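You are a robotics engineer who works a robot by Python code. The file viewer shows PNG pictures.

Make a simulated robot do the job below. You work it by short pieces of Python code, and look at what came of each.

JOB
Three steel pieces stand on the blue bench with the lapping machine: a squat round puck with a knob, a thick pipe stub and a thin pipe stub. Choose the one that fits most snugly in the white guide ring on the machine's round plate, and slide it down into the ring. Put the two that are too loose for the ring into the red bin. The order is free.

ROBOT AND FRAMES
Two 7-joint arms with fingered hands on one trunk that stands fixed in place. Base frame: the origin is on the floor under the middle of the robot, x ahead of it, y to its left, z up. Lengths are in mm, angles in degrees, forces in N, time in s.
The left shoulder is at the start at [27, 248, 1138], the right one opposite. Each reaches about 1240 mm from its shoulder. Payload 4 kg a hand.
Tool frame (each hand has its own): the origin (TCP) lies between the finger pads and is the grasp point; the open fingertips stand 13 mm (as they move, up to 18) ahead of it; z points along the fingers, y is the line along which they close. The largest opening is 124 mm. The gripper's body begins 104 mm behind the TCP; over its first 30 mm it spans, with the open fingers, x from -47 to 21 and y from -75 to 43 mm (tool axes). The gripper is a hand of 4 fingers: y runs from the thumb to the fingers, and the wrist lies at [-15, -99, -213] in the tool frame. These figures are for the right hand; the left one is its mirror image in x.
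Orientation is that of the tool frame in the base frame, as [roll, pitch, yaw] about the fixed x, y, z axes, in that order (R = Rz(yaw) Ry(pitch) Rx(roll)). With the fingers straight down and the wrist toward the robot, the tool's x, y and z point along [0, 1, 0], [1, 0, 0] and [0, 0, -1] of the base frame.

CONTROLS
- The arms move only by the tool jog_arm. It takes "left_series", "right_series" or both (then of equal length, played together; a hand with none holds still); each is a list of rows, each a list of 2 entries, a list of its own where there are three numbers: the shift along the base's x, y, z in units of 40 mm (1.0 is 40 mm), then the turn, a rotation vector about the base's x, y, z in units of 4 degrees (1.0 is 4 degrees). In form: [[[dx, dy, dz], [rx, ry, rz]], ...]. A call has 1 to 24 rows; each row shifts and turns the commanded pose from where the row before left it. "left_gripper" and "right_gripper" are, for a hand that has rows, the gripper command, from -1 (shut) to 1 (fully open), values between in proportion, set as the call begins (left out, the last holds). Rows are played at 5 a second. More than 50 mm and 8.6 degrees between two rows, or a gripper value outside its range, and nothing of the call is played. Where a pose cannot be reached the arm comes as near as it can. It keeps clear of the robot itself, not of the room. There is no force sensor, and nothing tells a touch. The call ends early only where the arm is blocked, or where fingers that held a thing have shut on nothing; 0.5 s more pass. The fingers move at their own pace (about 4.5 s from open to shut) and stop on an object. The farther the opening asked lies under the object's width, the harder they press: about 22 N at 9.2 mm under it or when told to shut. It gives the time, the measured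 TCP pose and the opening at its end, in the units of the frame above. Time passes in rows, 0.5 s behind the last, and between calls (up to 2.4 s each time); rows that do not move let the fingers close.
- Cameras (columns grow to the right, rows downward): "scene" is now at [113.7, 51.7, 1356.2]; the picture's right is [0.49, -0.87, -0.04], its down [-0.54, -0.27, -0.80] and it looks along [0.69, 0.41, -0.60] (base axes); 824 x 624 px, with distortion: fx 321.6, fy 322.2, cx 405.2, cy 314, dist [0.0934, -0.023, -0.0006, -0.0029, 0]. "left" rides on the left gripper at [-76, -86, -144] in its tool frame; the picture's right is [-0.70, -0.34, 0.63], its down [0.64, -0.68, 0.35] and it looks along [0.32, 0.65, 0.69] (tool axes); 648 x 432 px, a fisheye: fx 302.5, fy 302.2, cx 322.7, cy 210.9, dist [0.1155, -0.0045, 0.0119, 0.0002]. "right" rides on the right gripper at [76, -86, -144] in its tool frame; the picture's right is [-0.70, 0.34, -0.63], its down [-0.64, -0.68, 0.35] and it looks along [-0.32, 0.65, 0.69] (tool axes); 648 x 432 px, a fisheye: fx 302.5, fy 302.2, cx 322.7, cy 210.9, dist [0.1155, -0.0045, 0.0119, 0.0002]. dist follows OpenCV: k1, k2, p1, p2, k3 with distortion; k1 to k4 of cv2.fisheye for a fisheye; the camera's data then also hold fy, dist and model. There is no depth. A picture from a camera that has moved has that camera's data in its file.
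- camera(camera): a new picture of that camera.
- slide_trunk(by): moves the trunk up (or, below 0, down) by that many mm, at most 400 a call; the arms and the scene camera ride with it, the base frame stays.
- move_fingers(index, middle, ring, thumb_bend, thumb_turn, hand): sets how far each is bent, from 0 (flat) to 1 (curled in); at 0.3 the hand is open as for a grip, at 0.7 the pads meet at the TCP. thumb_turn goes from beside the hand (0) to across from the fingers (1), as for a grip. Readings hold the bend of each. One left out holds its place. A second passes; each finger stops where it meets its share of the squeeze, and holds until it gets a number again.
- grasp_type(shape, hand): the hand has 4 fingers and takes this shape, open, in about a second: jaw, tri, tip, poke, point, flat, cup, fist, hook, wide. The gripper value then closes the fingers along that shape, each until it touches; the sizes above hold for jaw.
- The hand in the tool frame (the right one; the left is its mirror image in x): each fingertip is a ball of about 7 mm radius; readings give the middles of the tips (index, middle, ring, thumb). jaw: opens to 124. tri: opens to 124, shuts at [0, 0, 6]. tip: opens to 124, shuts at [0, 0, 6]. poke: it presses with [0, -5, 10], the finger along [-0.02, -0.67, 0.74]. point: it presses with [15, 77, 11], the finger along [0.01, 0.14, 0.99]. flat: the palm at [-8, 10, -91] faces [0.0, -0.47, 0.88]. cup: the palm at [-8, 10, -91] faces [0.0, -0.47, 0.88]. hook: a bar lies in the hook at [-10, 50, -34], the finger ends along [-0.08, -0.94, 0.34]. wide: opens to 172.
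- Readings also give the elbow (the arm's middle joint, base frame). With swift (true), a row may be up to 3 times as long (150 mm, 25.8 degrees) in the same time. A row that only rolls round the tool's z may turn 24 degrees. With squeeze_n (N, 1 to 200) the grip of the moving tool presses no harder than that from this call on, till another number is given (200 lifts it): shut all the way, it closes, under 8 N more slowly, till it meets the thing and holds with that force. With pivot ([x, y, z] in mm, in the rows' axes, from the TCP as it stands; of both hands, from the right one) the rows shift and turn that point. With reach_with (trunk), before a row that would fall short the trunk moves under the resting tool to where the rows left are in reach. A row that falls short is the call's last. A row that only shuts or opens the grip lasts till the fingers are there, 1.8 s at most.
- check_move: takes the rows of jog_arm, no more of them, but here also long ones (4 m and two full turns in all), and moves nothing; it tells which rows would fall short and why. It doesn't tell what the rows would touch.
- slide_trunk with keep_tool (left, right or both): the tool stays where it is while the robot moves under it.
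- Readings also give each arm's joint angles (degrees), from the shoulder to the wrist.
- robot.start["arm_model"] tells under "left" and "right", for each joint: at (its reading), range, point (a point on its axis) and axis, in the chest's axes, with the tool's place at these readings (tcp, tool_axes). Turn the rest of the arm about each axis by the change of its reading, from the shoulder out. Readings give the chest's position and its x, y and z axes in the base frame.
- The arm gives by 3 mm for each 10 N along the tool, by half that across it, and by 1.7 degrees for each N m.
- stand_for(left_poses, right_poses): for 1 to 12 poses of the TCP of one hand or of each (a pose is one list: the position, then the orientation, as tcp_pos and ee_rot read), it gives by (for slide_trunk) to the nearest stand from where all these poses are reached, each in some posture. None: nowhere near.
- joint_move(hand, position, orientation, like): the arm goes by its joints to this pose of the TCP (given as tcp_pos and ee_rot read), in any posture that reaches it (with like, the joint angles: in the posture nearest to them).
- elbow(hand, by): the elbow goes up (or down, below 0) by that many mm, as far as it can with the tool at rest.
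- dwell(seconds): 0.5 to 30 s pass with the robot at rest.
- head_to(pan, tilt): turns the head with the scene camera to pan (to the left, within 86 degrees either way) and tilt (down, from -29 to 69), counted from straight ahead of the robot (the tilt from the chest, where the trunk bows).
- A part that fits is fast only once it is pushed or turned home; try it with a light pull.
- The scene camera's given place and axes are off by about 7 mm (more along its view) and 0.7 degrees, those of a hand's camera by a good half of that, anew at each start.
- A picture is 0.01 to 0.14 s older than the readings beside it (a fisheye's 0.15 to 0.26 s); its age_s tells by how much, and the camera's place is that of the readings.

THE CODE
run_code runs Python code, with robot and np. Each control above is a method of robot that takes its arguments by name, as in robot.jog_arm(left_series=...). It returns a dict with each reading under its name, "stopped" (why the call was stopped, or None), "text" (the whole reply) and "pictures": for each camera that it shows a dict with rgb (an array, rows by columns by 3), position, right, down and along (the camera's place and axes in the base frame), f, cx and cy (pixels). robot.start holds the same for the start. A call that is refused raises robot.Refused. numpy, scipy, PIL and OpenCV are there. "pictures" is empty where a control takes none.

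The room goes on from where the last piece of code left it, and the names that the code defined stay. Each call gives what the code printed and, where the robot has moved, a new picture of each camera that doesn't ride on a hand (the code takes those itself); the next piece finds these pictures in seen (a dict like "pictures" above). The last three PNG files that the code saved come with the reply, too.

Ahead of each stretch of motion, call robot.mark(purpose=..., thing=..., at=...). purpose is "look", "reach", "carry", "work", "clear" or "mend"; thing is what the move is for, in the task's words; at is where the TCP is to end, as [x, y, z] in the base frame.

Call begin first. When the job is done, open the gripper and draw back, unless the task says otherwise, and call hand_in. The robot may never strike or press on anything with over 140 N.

Request:
begin()

```text
The code runs in /workdir/runs/start0.
time_s: 0.0
left_tcp_pos: [436.2, 560.8, 1264.0]
left_ee_rot: [-179.9, 0.0, 89.9]
left_grip_width: 123.9
left_shape: jaw
left_bend: [0.3, 0.3, 0.3, 0.3, 0.98]
left_fingertips: [[-8.3, 68.5, 4.5], [9.0, 68.7, 4.1], [25.7, 70.2, -0.2], [0.4, -68.9, 0.8]]
left_joint angles: [4.9, 87.7, 49.1, 120.4, 94.6, -101.6, 29.1]
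left_elbow: [48.9, 770.0, 1145.8]
right_tcp_pos: [868.9, -5.3, 1284.8]
right_ee_rot: [-179.7, 0.1, 90.0]
right_grip_width: 123.9
right_shape: jaw
right_bend: [0.3, 0.3, 0.3, 0.3, 0.98]
right_fingertips: [[8.1, 69.3, 4.3], [-8.2, 68.4, 4.7], [-26.4, 69.7, -0.2], [-0.2, -68.8, 1.5]]
right_joint angles: [122.7, 19.1, -93.2, 72.0, -96.2, 81.5, -126.3]
right_elbow: [472.2, -386.5, 1373.2]
trunk travel left (down, up): [-298.0, 180.0]
chest position: [-7.8, 3.8, 1138.6]
chest axes: [[0.9965, -0.0007, -0.0833], [0.0004, 1.0, -0.0035], [0.0833, 0.0035, 0.9965]]
head pan, tilt: [29.3, 32.6]
at 0 s; pictures: scene
```

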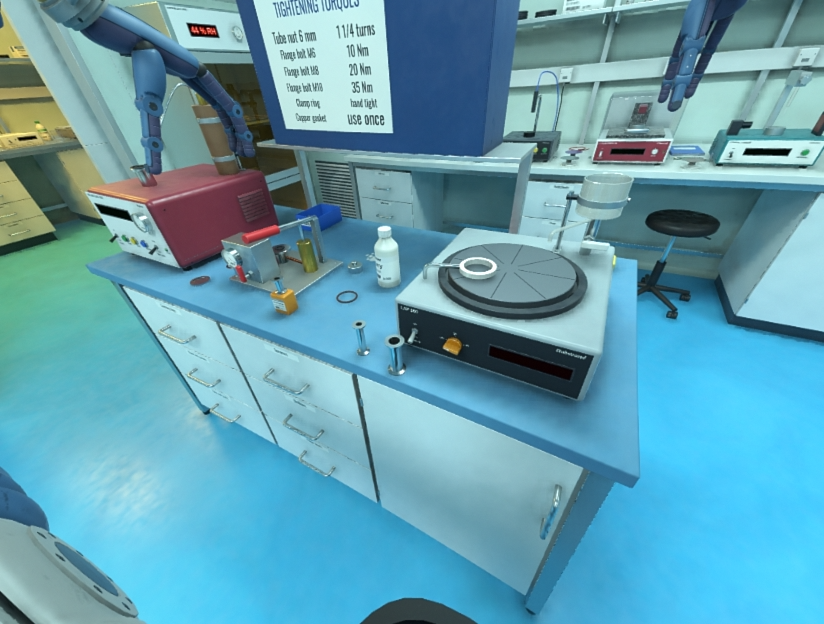

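```python
import cv2, json
from PIL import Image
print(robot.start.keys())
print(robot.start['text'])
print(json.dumps(robot.start['arm_model'], default=lambda o: np.asarray(o).tolist()))
p=robot.start['pictures']['scene']
print({k:v for k,v in p.items() if k!='rgb'})
def crop(p,x0,y0,x1,y1,s,name):
    im=Image.fromarray(p['rgb'] if isinstance(p,dict) else p).crop((x0,y0,x1,y1)).resize((int((x1-x0)*s),int((y1-y0)*s)),Image.BICUBIC); im.save(name)
crop(p,180,170,660,420,3,'a.png')
S0=p
L0=robot.camera(camera='left')['pictures']['left']; R0=robot.camera(camera='right')['pictures']['right']
crop(L0,0,0,648,432,2,'b.png');crop(R0,0,0,648,432,2,'c.png')
print({k:v for k,v in L0.items() if k!='rgb'})
print({k:v for k,v in R0.items() if k!='rgb'})
```

```text
dict_keys(['stopped', 'text', 'time_s', 'left_tcp_pos', 'left_ee_rot', 'left_grip_width', 'left_shape', 'left_bend', 'left_fingertips', 'left_joint angles', 'left_elbow', 'right_tcp_pos', 'right_ee_rot', 'right_grip_width', 'right_shape', 'right_bend', 'right_fingertips', 'right_joint angles', 'right_elbow', 'trunk travel left (down, up)', 'chest position', 'chest axes', 'head pan, tilt', 'pictures', 'arm_model'])
time_s: 0.0
left_tcp_pos: [436.2, 560.8, 1264.0]
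left_ee_rot: [-179.9, 0.0, 89.9]
left_grip_width: 123.9
left_shape: jaw
left_bend: [0.3, 0.3, 0.3, 0.3, 0.98]
left_fingertips: [[-8.3, 68.5, 4.5], [9.0, 68.7, 4.1], [25.7, 70.2, -0.2], [0.4, -68.9, 0.8]]
left_joint angles: [4.9, 87.7, 49.1, 120.4, 94.6, -101.6, 29.1]
left_elbow: [48.9, 770.0, 1145.8]
right_tcp_pos: [868.9, -5.3, 1284.8]
right_ee_rot: [-179.7, 0.1, 90.0]
right_grip_width: 123.9
right_shape: jaw
right_bend: [0.3, 0.3, 0.3, 0.3, 0.98]
right_fingertips: [[8.1, 69.3, 4.3], [-8.2, 68.4, 4.7], [-26.4, 69.7, -0.2], [-0.2, -68.8, 1.5]]
right_joint angles: [122.7, 19.1, -93.2, 72.0, -96.2, 81.5, -126.3]
right_elbow: [472.2, -386.5, 1373.2]
trunk travel left (down, up): [-298.0, 180.0]
chest position: [-7.8, 3.8, 1138.6]
chest axes: [[0.9965, -0.0007, -0.0833], [0.0004, 1.0, -0.0035], [0.0833, 0.0035, 0.9965]]
head pan, tilt: [29.3, 32.6]
{"left": {"at": [4.91, 87.67, 49.09, 120.38, 94.56, -101.56, 29.09], "range": [[-66.0, 170.0], [-23.0, 147.0], [-147.0, 147.0], [2.0, 144.0], [-164.0, 164.0], [-115.0, 115.0], [-172.0, 172.0]], "point": [[35.2, 158.7, 2.3], [35.1, 244.0, 2.6], [35.7, 399.9, -3.2], [58.3, 764.7, 13.0], [146.4, 722.8, 137.2], [310.4, 565.8, 371.6], [347.2, 566.0, 330.7]], "axis": [[0.0003, -1.0, -0.0035], [0.996, 0.0, 0.0896], [-0.0033, -0.9993, 0.037], [0.8114, -0.0243, -0.584], [-0.5025, 0.4812, -0.7183], [-0.362, -0.8716, -0.3306], [-0.6685, -0.0045, 0.7437]], "slides": [false, false, false, false, false, false, false], "tcp": [427.5, 552.0, 167.7], "tool_axes": [[0.0004, 1.0, 0.0064], [0.9963, -0.0009, 0.0863], [0.0863, 0.0063, -0.9963]]}, "right": {"at": [122.74, 19.1, -93.24, 71.96, -96.16, 81.46, -126.35], "range": [[-66.0, 170.0], [-23.0, 147.0], [-147.0, 147.0], [2.0, 144.0], [-164.0, 164.0], [-115.0, 115.0], [-172.0, 172.0]], "point": [[35.3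, -166.8, 1.2], [35.3, -252.1, 0.9], [159.0, -303.4, 80.9], [458.7, -388.6, 272.6], [565.0, -288.6, 332.9], [739.6, -29.1, 426.3], [776.4, -28.9, 385.4]], "axis": [[0.0003, -1.0, -0.0035], [0.5443, 0.0031, -0.8389], [0.7928, -0.3288, 0.5132], [-0.5279, 0.0503, 0.8478], [0.5351, 0.7949, 0.2861], [-0.5991, 0.5958, -0.5349], [0.6685, 0.0045, -0.7437]], "slides": [false, false, false, false, false, false, false], "tcp": [856.7, -12.9, 222.5], "tool_axes": [[-0.0001, 1.0, 0.006], [0.9963, -0.0004, 0.0863], [0.0863, 0.006, -0.9963]]}}
{'position': array([ 113.7,   51.7, 1356.2]), 'right': array([ 0.4868, -0.8727, -0.0376]), 'down': array([-0.5385, -0.2659, -0.7995]), 'along': array([ 0.6877,  0.4095, -0.5994]), 'f': 321.6, 'cx': 405.2, 'cy': 314.0, 'fy': 322.2, 'dist': array([ 0.0934, -0.023 , -0.0006, -0.0029,  0.    ]), 'model': 'radial', 'age_s': 0.037}
{'position': array([ 350.3,  485.4, 1407.2]), 'right': array([-0.3391, -0.696 , -0.6329]), 'down': array([-0.6816,  0.6455, -0.3446]), 'along': array([ 0.6484,  0.3145, -0.6933]), 'f': 302.5, 'cx': 322.7, 'cy': 210.9, 'fy': 302.2, 'dist': array([ 0.1155, -0.0045,  0.0119,  0.0002]), 'model': 'fisheye', 'age_s': 0.177}
{'position': array([ 782.3,   72.8, 1429. ]), 'right': array([ 0.3378, -0.6954,  0.6343]), 'down': array([-0.6828, -0.6449, -0.3435]), 'along': array([ 0.648 , -0.3171, -0.6926]), 'f': 302.5, 'cx': 322.7, 'cy': 210.9, 'fy': 302.2, 'dist': array([ 0.1155, -0.0045,  0.0119,  0.0002]), 'model': 'fisheye', 'age_s': 0.236}
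at 0 s; pictures: a.png, b.png, c.png
```

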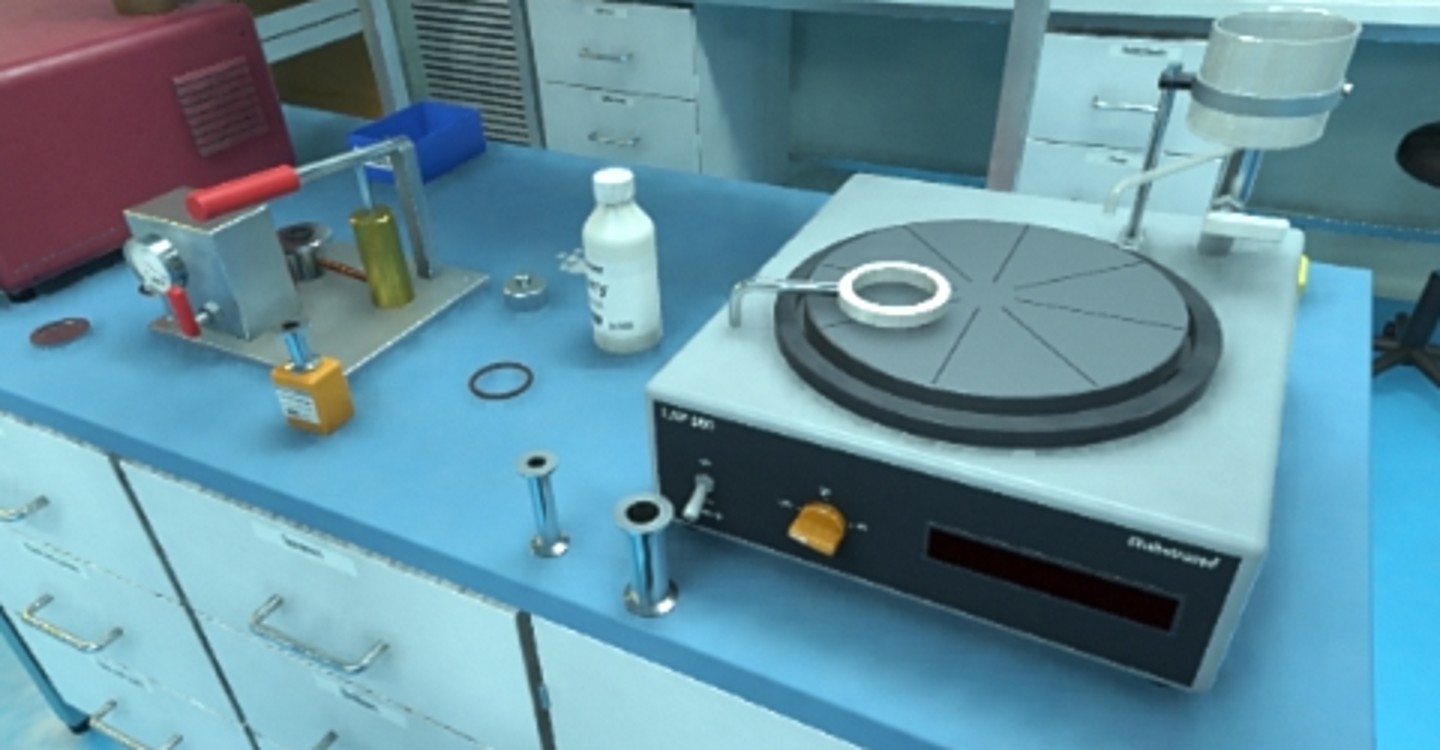

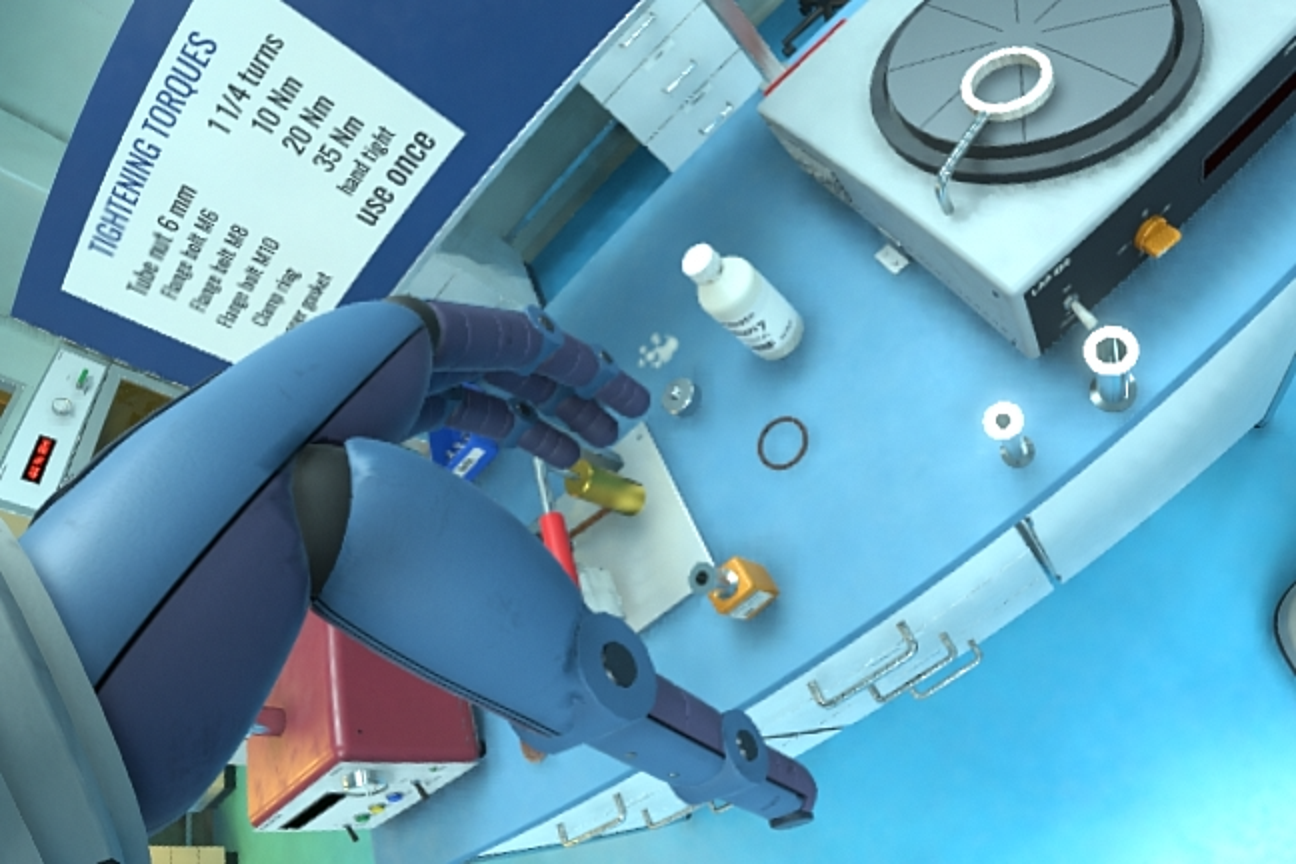

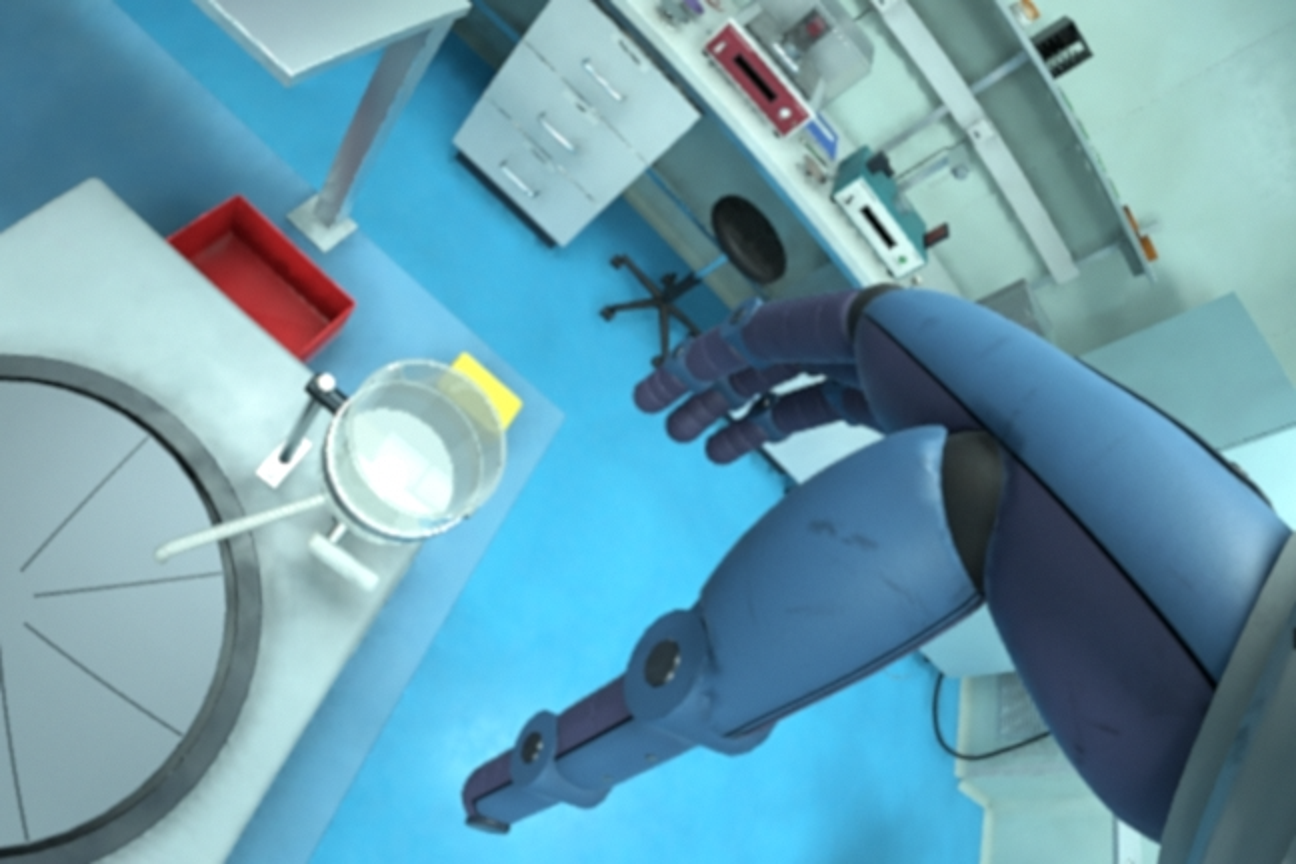

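```python
from scipy.spatial.transform import Rotation as Rot
from scipy.optimize import least_squares
from PIL import ImageDraw
np.set_printoptions(precision=1,suppress=True)
def KK(p): return np.array([[p['f'],0,p['cx']],[0,p['fy'],p['cy']],[0,0,1.]])
def RR(p):
    M=np.array([p['right'],p['down'],p['along']],float); u,s,vt=np.linalg.svd(M); return u@vt
def ray(p,uv):
    uv=np.array(uv,float).reshape(-1,1,2)
    if p['model']=='fisheye':
        n=cv2.fisheye.undistortPoints(uv,KK(p),np.array(p['dist'],float).reshape(4,1))
    else:
        n=cv2.undistortPointsIter(uv,KK(p),np.array(p['dist'],float),None,None,(3,100,1e-9))
    n=n.reshape(-1,2); d=np.c_[n,np.ones(len(n))]@RR(p); d/=np.linalg.norm(d,axis=1)[:,None]
    return d if len(d)>1 else d[0]
def proj(p,X):
    X=np.array(X,float).reshape(-1,3); c=(X-p['position'])@RR(p).T
    if p['model']=='fisheye':
        r=np.hypot(c[:,0],c[:,1]); th=np.arctan2(r,c[:,2]); k=p['dist']
        td=th*(1+k[0]*th**2+k[1]*th**4+k[2]*th**6+k[3]*th**8)
        uv=np.c_[p['f']*td*c[:,0]/r+p['cx'],p['fy']*td*c[:,1]/r+p['cy']]
    else:
        uv=cv2.projectPoints(c.reshape(-1,1,3),np.zeros(3),np.zeros(3),KK(p),np.array(p['dist'],float))[0].reshape(-1,2)
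    return uv if len(uv)>1 else uv[0]
def onz(p,uv,z):
    d=np.atleast_2d(ray(p,uv)); X=p['position']+d*((z-p['position'][2])/d[:,2])[:,None]
    return X if len(X)>1 else X[0]
def tri(*obs):
    A=np.zeros((3,3));b=np.zeros(3)
    for p,uv in obs:
        d=ray(p,uv);M=np.eye(3)-np.outer(d,d);A+=M;b+=M@p['position']
    X=np.linalg.solve(A,b)
    return X,[round(float(np.linalg.norm(np.cross(X-p['position'],ray(p,uv)))),1) for p,uv in obs]
def zoom(p,x0,y0,x1,y1,s,name=None,pts=None,step=10,lines=None):
    rgb=p['rgb'] if isinstance(p,dict) else p
    im=Image.fromarray(rgb).crop((x0,y0,x1,y1)).resize((int((x1-x0)*s),int((y1-y0)*s)),Image.BICUBIC)
    d=ImageDraw.Draw(im)
    for x in range((x0//step+1)*step,x1,step):
        X=(x-x0+.5)*s; d.line([X,0,X,6],fill=(255,255,0)); d.text((X-8,7),str(x),fill=(255,255,0))
    for y in range((y0//step+1)*step,y1,step):
        Y=(y-y0+.5)*s; d.line([0,Y,6,Y],fill=(255,255,0)); d.text((8,Y-5),str(y),fill=(255,255,0))
    if pts is not None:
        for u,v in np.atleast_2d(pts):
            X=(u-x0+.5)*s;Y=(v-y0+.5)*s; d.ellipse([X-1.2,Y-1.2,X+1.2,Y+1.2],fill=(255,0,0))
    if lines is not None:
        for l in lines:
            d.line([((u-x0+.5)*s,(v-y0+.5)*s) for u,v in l],fill=(255,0,255))
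    if name: im.save(name)
    return im
def side(ims,name):
    W=sum(i.width for i in ims);H=max(i.height for i in ims);o=Image.new('RGB',(W,H));x=0
    for i in ims:o.paste(i,(x,0));x+=i.width
    o.save(name)
side([zoom(S0,340,310,420,385,9),zoom(L0,480,150,580,240,7.5)],'a.png')
side([zoom(S0,445,245,510,295,11),zoom(L0,470,10,540,75,10)],'b.png')
side([zoom(S0,335,250,375,285,16),zoom(L0,320,180,360,215,16)],'c.png')
```

```text
at 0 s; pictures: a.png, b.png, c.png
```

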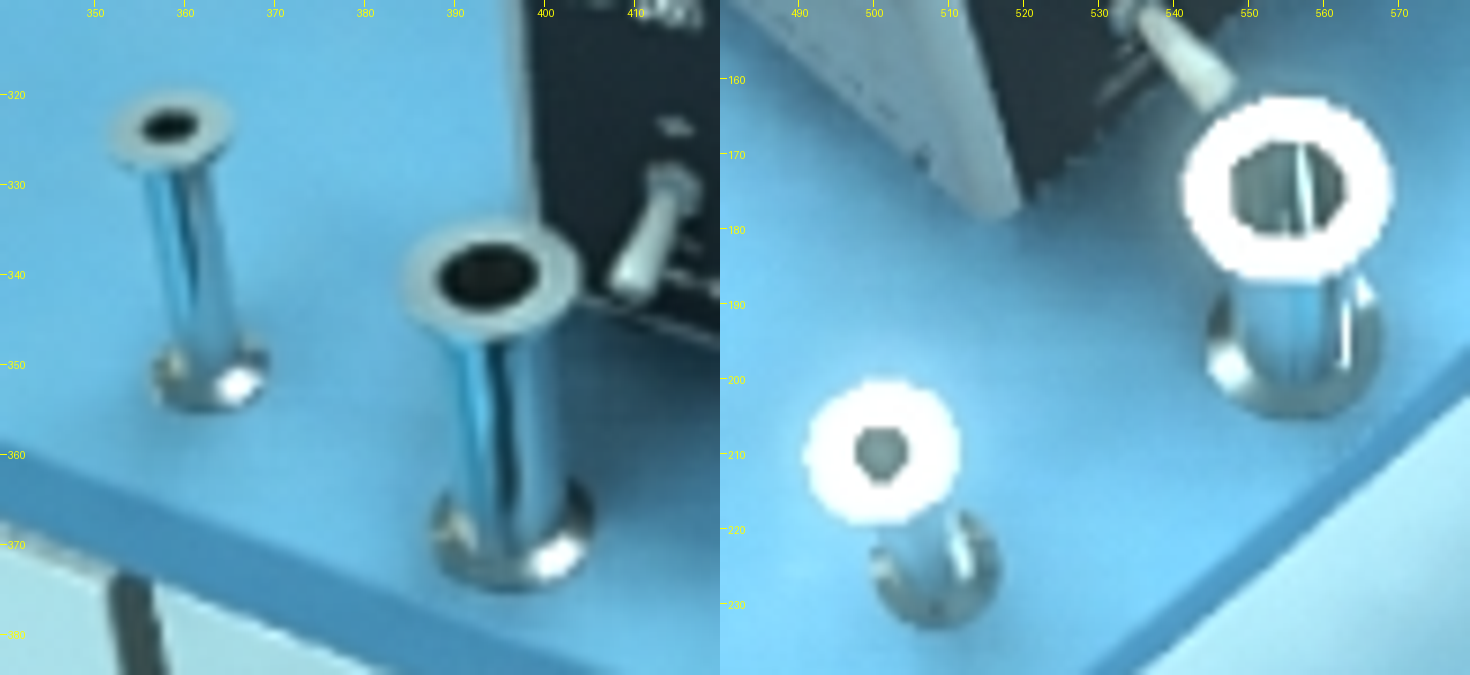

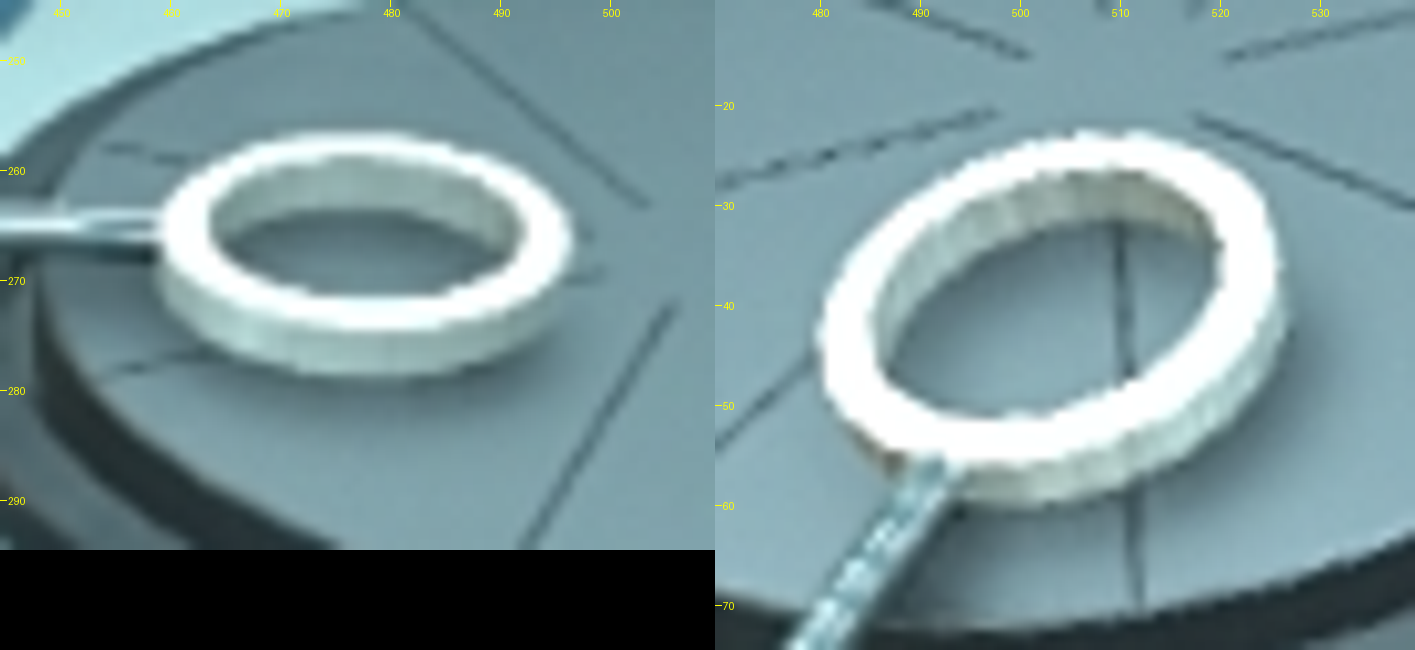

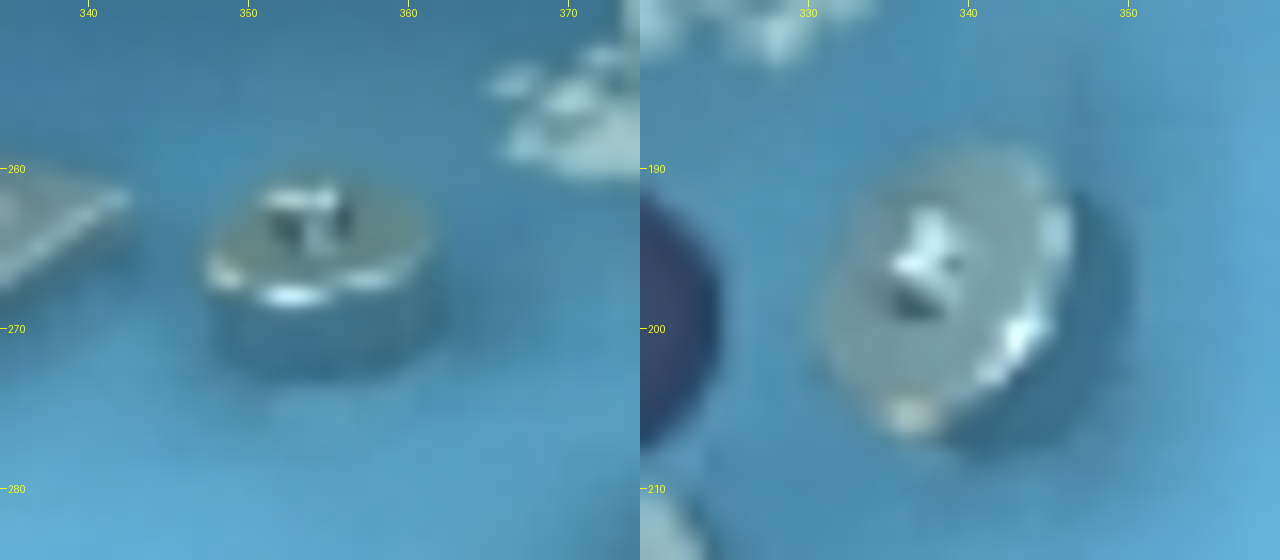

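```python
pairs={'thin_top':((358.3,323.6),(501.1,209.8)),'thick_top':((393.8,340.3),(555.2,174.7)),'ring':((477.7,265.2),(502.7,39.0)),
'puck':((354.2,263.6),(338.5,197.3)),'thin_bot':((362.9,350.5),(508.2,225.0)),'thick_bot':((396.5,368.3),(556.1,194.5)),
'oring':((347.2,296.7),(391.3,221.2)),'mach_corner':((396,298.5),(508.5,146.5)),'cap':((384.5,228.5),(349,128)),'knob':((452.5,345.5),(580.5,118.5))}
P={}
for k,(a,b) in pairs.items():
    X,e=tri((S0,a),(L0,b));P[k]=X;print(k,X,e)
def width(p,a,b,z): return np.linalg.norm(onz(p,a,z)-onz(p,b,z))
print('ring inner',width(S0,(463.5,265.2),(492.2,265.2),P['ring'][2]),'outer',width(S0,(459,265.2),(496.4,265.2),P['ring'][2]))
print('thick',width(S0,(384.2,341),(404,339.5),P['thick_top'][2]),width(L0,(541.3,174.7),(569,174.7),P['thick_top'][2]))
print('thin',width(S0,(351.3,324),(365.3,323),P['thin_top'][2]),width(L0,(491,209.8),(511.3,209.8),P['thin_top'][2]))
print('puck',width(S0,(347.2,265.5),(361.7,263),P['puck'][2]))
side([zoom(R0,60,80,300,300,5,step=20)],'a.png')
side([zoom(S0,380,140,660,420,4,step=20)],'b.png')
side([zoom(L0,300,0,648,250,4,step=20)],'c.png')
```

```text
thin_top [542.8 427.  917.2] [1.7, 1.7]
thick_top [527.7 327.3 919.3] [1.1, 1.1]
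ring [ 720.7  226.8 1019.7] [0.5, 0.5]
puck [858.9 679.2 856.3] [3.3, 3.3]
thin_bot [543.5 426.6 835.7] [1.7, 1.7]
thick_bot [529.  326.6 836.8] [1.2, 1.2]
oring [718.7 606.6 830.3] [2.7, 2.7]
mach_corner [591.1 356.9 974.1] [0.0, 0.0]
cap [ 833.4  530.6 1012.1] [4.2, 4.2]
knob [575.1 219.2 909. ] [1.1, 1.1]
ring inner 59.91673406069443 outer 78.08129074325453
thick 40.577216089369536 41.796401613164356
thin 30.63926241521252 32.479170878905364
puck 47.95954363576803
at 0 s; pictures: a.png, b.png, c.png
```

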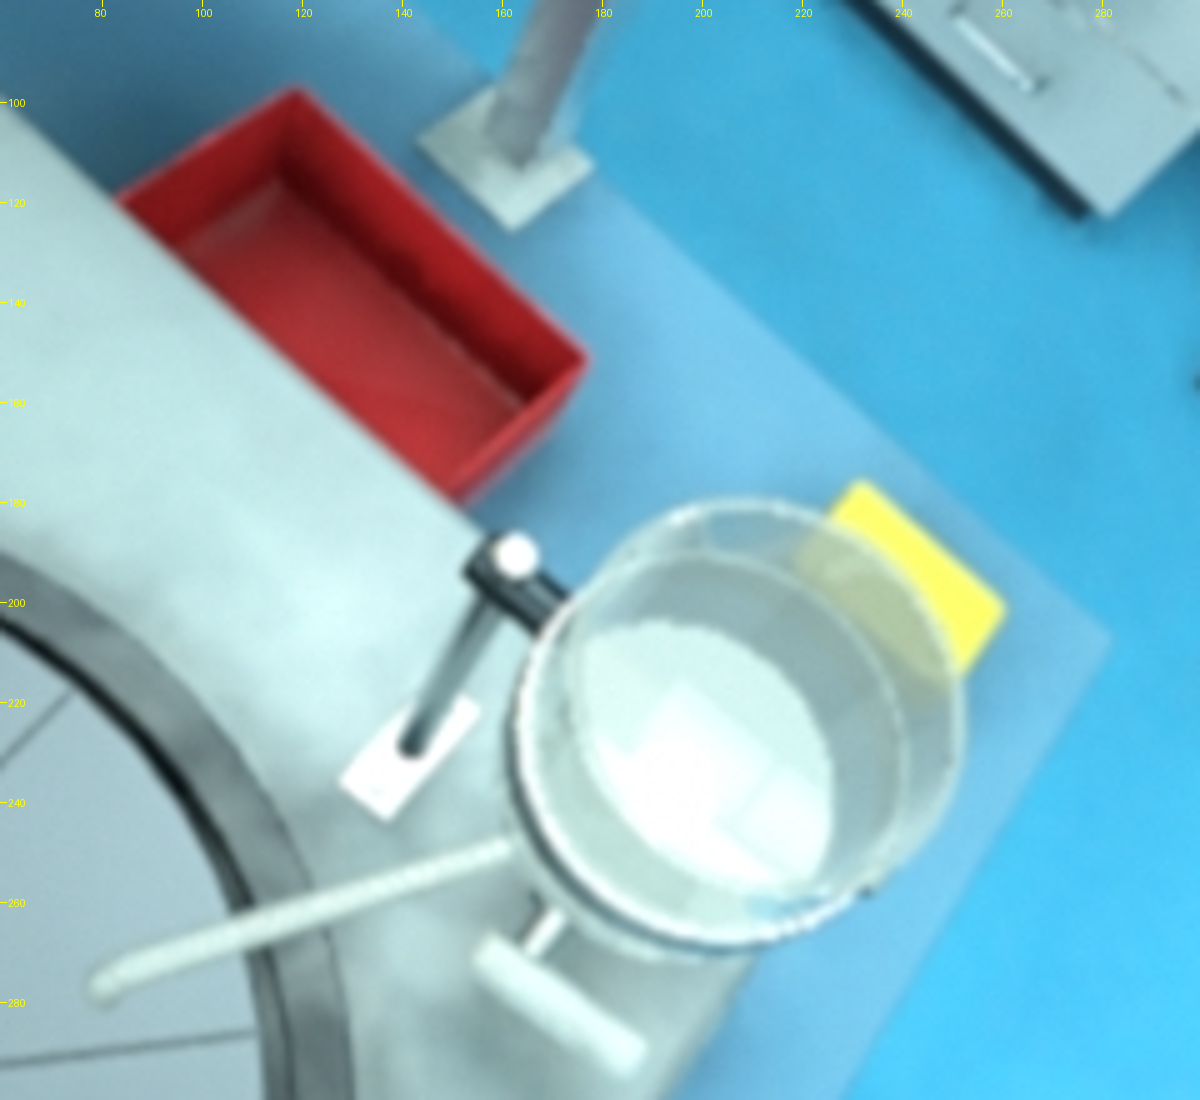

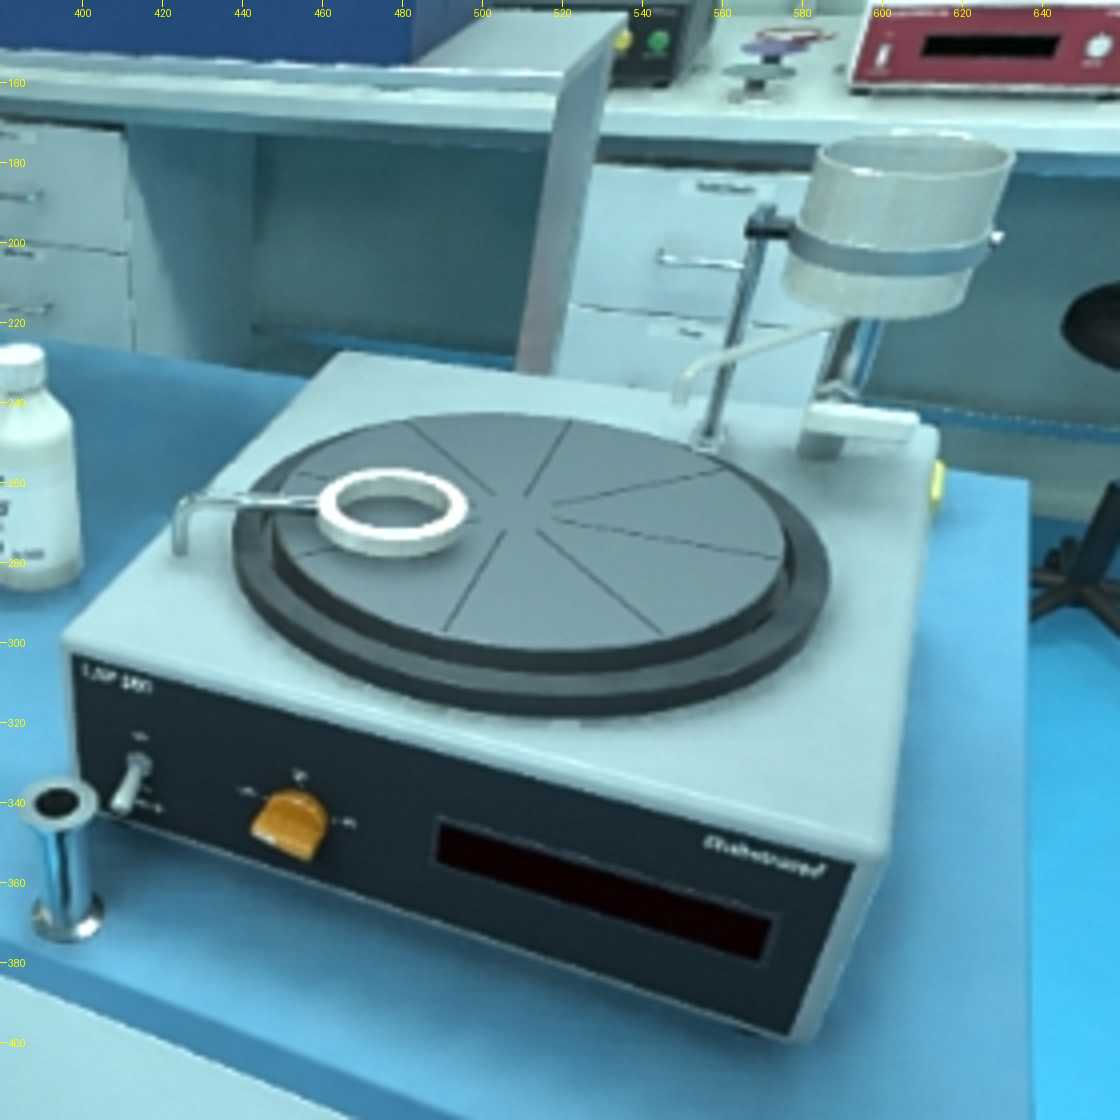

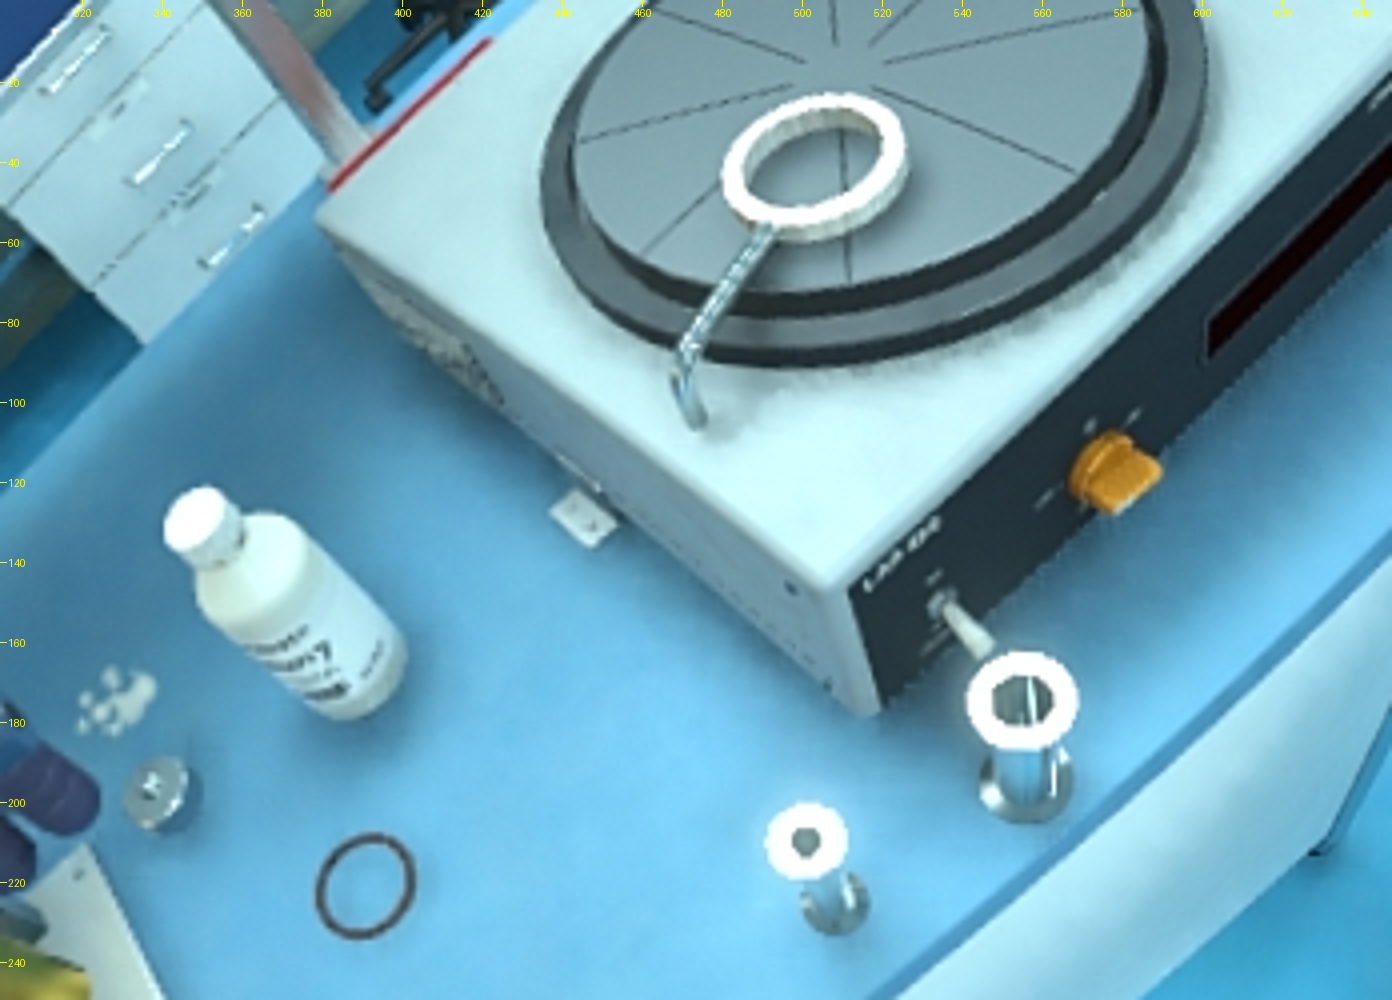

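```python
def Z(x0,y0,s): return lambda X,Y:(x0+X/s-.5,y0+Y/s-.5)
zr=Z(60,80,5);zs=Z(380,140,4);zl=Z(300,0,4)
h=lambda X,Y:(X/2-.5,Y/2-.5)
obs={'mach_back_left':[(S0,zs(340,352)),(L0,zl(317,210)),(R0,h(95,178))],
'post_top':[(S0,zs(765,208)),(R0,zr(516,555))],
'post_base':[(S0,zs(709,443)),(R0,zr(410,748))],
'nozzle':[(S0,zs(679,403)),(R0,zr(100,995))],
'cup_top':[(S0,zs(915,154)),(R0,zr(740,722))],
'bench_corner':[(S0,zs(1028,482)),(R0,zr(1112,637))],
'shelf_front':[(S0,zs(562,72)),(R0,h(287,75))],
'shelf_back':[(S0,zs(625,13)),(R0,h(470,3))],
'plate_c':[(S0,zs(516,513)),(L0,zl(838,73))],
}
for k,o in obs.items():
    X,e=tri(*o);P[k]=X;print(k,X,e)
for z in (832,880,890,900):
    print(z,[onz(R0,zr(*q),z) for q in [(298,87),(590,358),(460,505),(115,198)]])
print('floor corners',[onz(R0,zr(*q),835) for q in [(280,180),(525,405)]])
print('L0 rim', [onz(L0,zl(*q),890) for q in [(328,185),(488,38)]])
print('foot',[onz(R0,zr(*q),835) for q in [(417,140),(512,232),(595,163),(510,160)]])
print(tri((L0,zl(488,38)),(R0,zr(590,358))))
side([zoom(S0,200,170,420,330,6,step=20)],'a.png')
side([zoom(S0,220,0,560,200,4,step=20)],'b.png')
side([zoom(L0,200,130,420,330,5,step=20)],'c.png')
```

```text
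mach_back_left [995.8 360.7 985.4] [6.5, 4.0, 4.8]
post_top [ 933.9  106.1 1121.8] [3.2, 3.2]
post_base [933.2 103.7 984.6] [6.0, 6.0]
nozzle [ 821.8  115.1 1054.5] [4.6, 4.6]
cup_top [ 920.9   47.4 1155.6] [4.8, 4.8]
bench_corner [1239.9  -95.8  851.5] [8.3, 8.3]
shelf_front [1038.4  247.3 1162.7] [3.8, 3.8]
shelf_back [1239.9  251.5 1159.7] [3.1, 3.1]
plate_c [ 762.1  170.8 1005.7] [0.5, 0.5]
832 [array([1176. ,  362.7,  832. ]), array([1173.9,  182.5,  832. ]), array([1077.6,  174.5,  832. ]), array([1076.3,  366.3,  832. ])]
880 [array([1144.4,  339.4,  880. ]), array([1142.4,  173.7,  880. ]), array([1053.9,  166.3,  880. ]), array([1052.7,  342.7,  880. ])]
890 [array([1137.8,  334.5,  890. ]), array([1135.8,  171.9,  890. ]), array([1049. ,  164.6,  890. ]), array([1047.8,  337.7,  890. ])]
900 [array([1131.2,  329.7,  900. ]), array([1129.3,  170. ,  900. ]), array([1044. ,  162.9,  900. ]), array([1042.9,  332.8,  900. ])]
floor corners [array([1133.3,  329.9,  835. ]), array([1131.9,  185.9,  835. ])]
L0 rim [array([1163.9,  308.7,  890. ]), array([1158.4,  146.8,  890. ])]
foot [array([1196.3,  309.1,  835. ]), array([1194.1,  248.3,  835. ]), array([1255.4,  250.5,  835. ]), array([1223. ,  275.9,  835. ])]
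(array([1116.1,  165.7,  918.3]), [1.3, 1.3])
at 0 s; pictures: a.png, b.png, c.png
```

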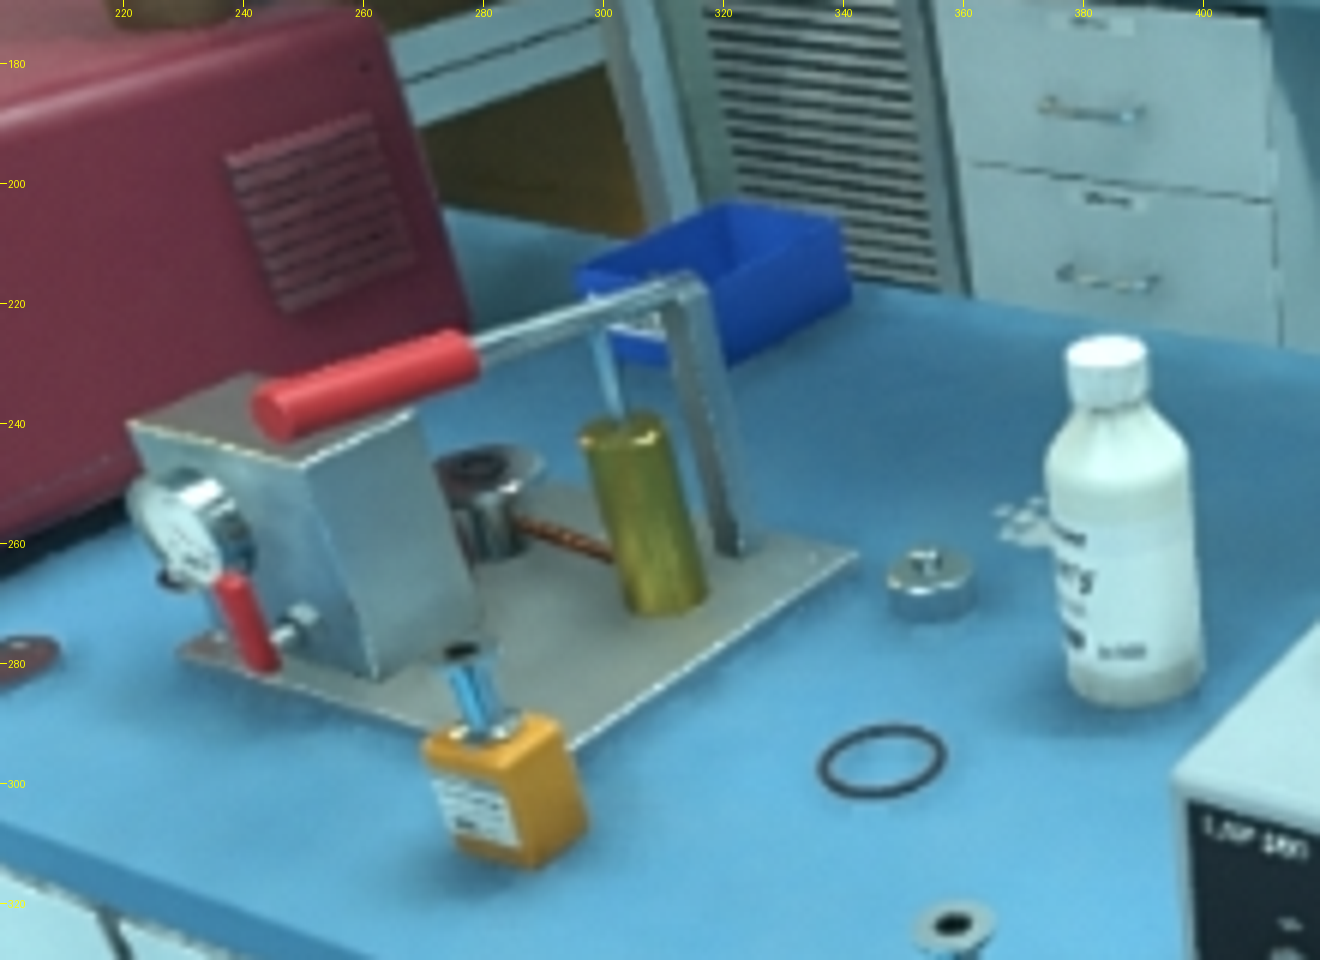

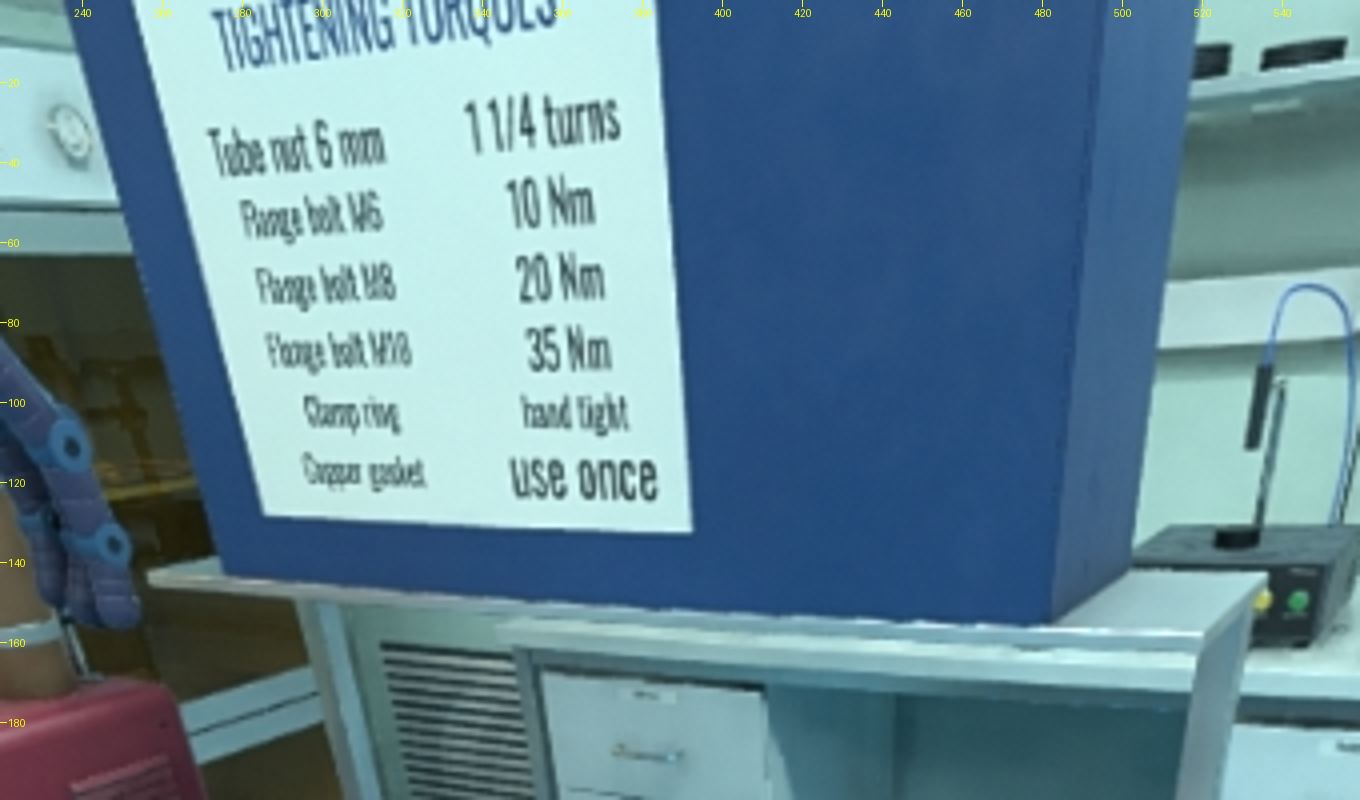

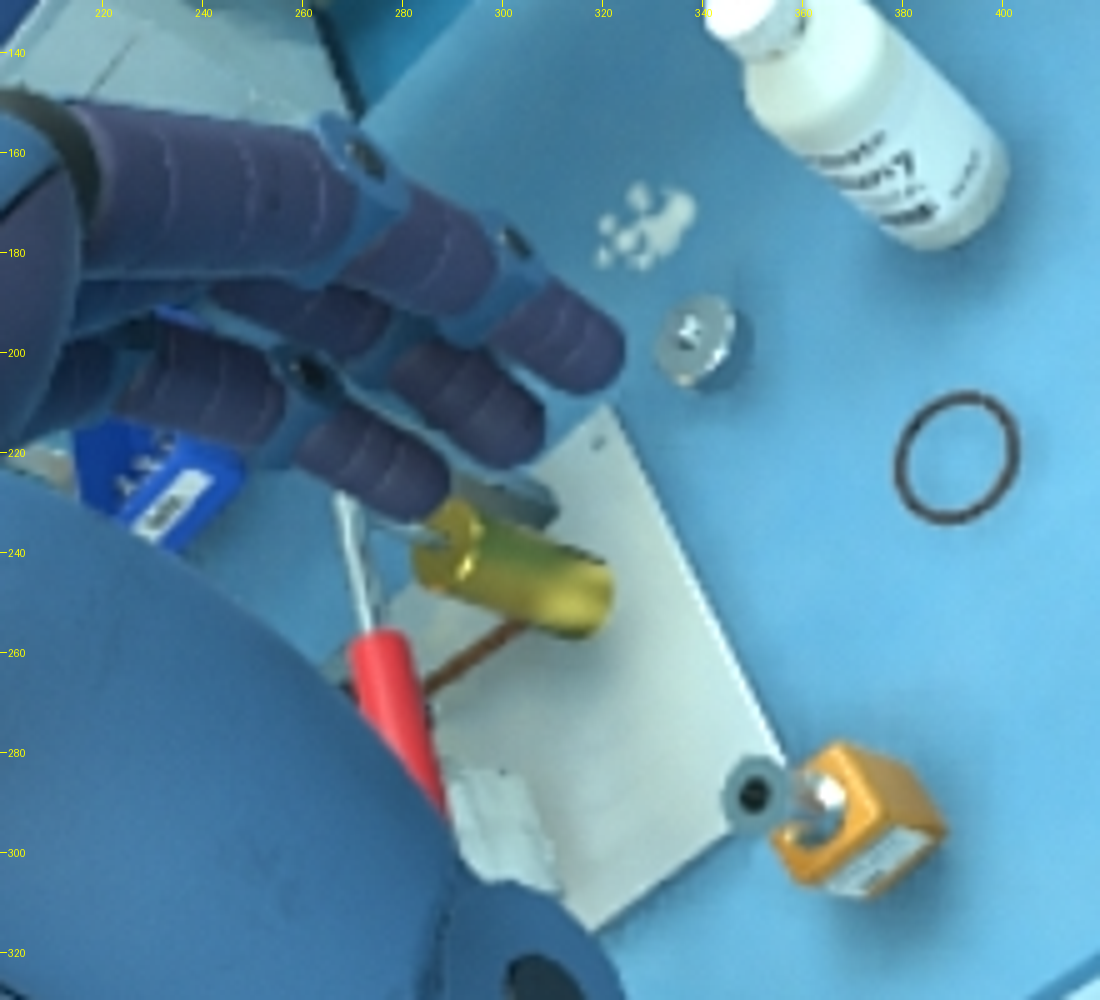

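```python
AM=robot.start['arm_model']
def fk(q,rd,hand='left'):
    m=AM[hand];pts=np.array(m['point'],float);ax=np.array(m['axis'],float);tcp=np.array(m['tcp'],float);T=np.array(m['tool_axes'],float).T
    for i in range(7):
        R=Rot.from_rotvec(ax[i]/np.linalg.norm(ax[i])*np.radians(q[i]-m['at'][i])).as_matrix();c=pts[i].copy()
        pts[i+1:]=(pts[i+1:]-c)@R.T+c;ax[i+1:]=ax[i+1:]@R.T;tcp=R@(tcp-c)+c;T=R@T
    C=np.array(rd['chest axes']).T;o=np.array(rd['chest position'])
    return pts@C.T+o,ax@C.T,C@tcp+o,C@T
st=robot.start
pts,ax,tcp,T=fk(st['left_joint angles'],st)
print(pts,tcp);print((pts-tcp)@T);print(np.round(ax@T,3).tolist())
RD=np.array([[0,1,0],[1,0,0],[0,0,-1.]]).T
def ori(yaw=0,tilt=0,roll=0):
    # yaw about z (0: wrist toward the robot), tilt: fingers forward, roll: fingers to the left
    return Rot.from_euler('z',yaw,degrees=True).as_matrix()@Rot.from_euler('x',roll,degrees=True).as_matrix()@Rot.from_euler('y',-tilt,degrees=True).as_matrix()@RD
def rpy(R): return Rot.from_matrix(R).as_euler('xyz',degrees=True)
def Rof(rd,hand='left'): return Rot.from_euler('xyz',rd[hand+'_ee_rot'],degrees=True).as_matrix()
for nm,p_,R_ in [('thin',[543,427,905],ori(0,5)),('thick',[528,327,905],ori(-60,5)),('bin',[1087,205,905],ori(0,5)),('bin2',[1095,260,905],ori(20,5)),('puck',[859,679,870],ori(20,0)),('ring',[721,227,1040],ori(0,0))]:
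    r=robot.stand_for(left_poses=[list(map(float,p_))+list(map(float,rpy(R_)))]);print(nm,r['text'])
zs2=Z(200,170,6);zl2=Z(200,130,5);zs3=Z(220,0,4)
obs.update({'switch_tip':[(S0,(409.3,340.5)),(L0,(545.5,161.5))],'switch_base':[(S0,(414.2,330.5)),(L0,(535.3,150.8))],
'pump_corner':[(S0,zs2(858,553)),(L0,zl2(608,403))],'brass_top':[(S0,zs2(620,428)),(L0,zl2(447,541))],
'gauge_top':[(S0,zs2(462,650)),(L0,zl2(755,795))],'sheet_br':[(S0,zs3(692,533)),(L0,h(466,133))],'sheet_bl':[(S0,zs3(264,515)),(L0,h(61,289))]})
for k in ['switch_tip','switch_base','pump_corner','brass_top','gauge_top','sheet_br','sheet_bl']:
    X,e=tri(*obs[k]);P[k]=X;print(k,X,e)
def tips(rd,hand='left'): return np.array(rd[hand+'_fingertips'])@Rof(rd,hand).T+rd[hand+'_tcp_pos']
side([zoom(L0,250,160,430,430,4,pts=proj(L0,tips(st)),step=20),zoom(R0,220,160,400,430,4,pts=proj(R0,tips(st,'right')),step=20)],'a.png')
side([zoom(S0,20,0,280,200,4,pts=proj(S0,tips(st)),step=20),zoom(S0,640,0,760,130,4,pts=proj(S0,tips(st,'right')),step=20)],'b.png')
```

```text
[[  27.5  162.5 1137.4]
 [  27.5  247.8 1137.4]
 [  27.7  403.7 1131.1]
 [  51.7  768.5 1144.3]
 [ 149.8  726.9 1260.8]
 [ 332.6  570.4 1481.2]
 [ 365.9  570.4 1437.3]] [ 432.1  555.8 1268.2]
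[[-394.5 -404.2  128.6]
 [-309.2 -404.4  128.9]
 [-153.3 -404.5  135.7]
 [ 211.6 -381.1  123.8]
 [ 170.5 -282.6    7.3]
 [  15.1  -99.1 -213.2]
 [  15.   -65.9 -169.2]]
[[-1.0, 0.001, -0.003], [0.001, 1.0, -0.004], [-0.999, 0.001, -0.043], [-0.028, 0.759, 0.651], [0.476, -0.562, 0.676], [-0.874, -0.389, 0.293], [0.0, -0.602, -0.799]]
thin by: 0.0
thick by: 0.0
bin by: -200.0
bin2 by: -200.0
puck by: -200.0
ring by: 0.0
switch_tip [565.5 312.6 894.5] [1.0, 1.0]
switch_base [588.1 312.8 905.3] [0.5, 0.5]
pump_corner [882.8 748.  837.8] [5.2, 5.2]
brass_top [789.4 807.8 940.8] [6.5, 6.5]
gauge_top [596.1 724.1 928.8] [3.6, 3.6]
sheet_br [1040.6  614.5 1207.3] [5.3, 5.3]
sheet_bl [ 330.3  382.9 1353.7] [81.1, 81.1]
at 0 s; pictures: scene, a.png, b.png
```

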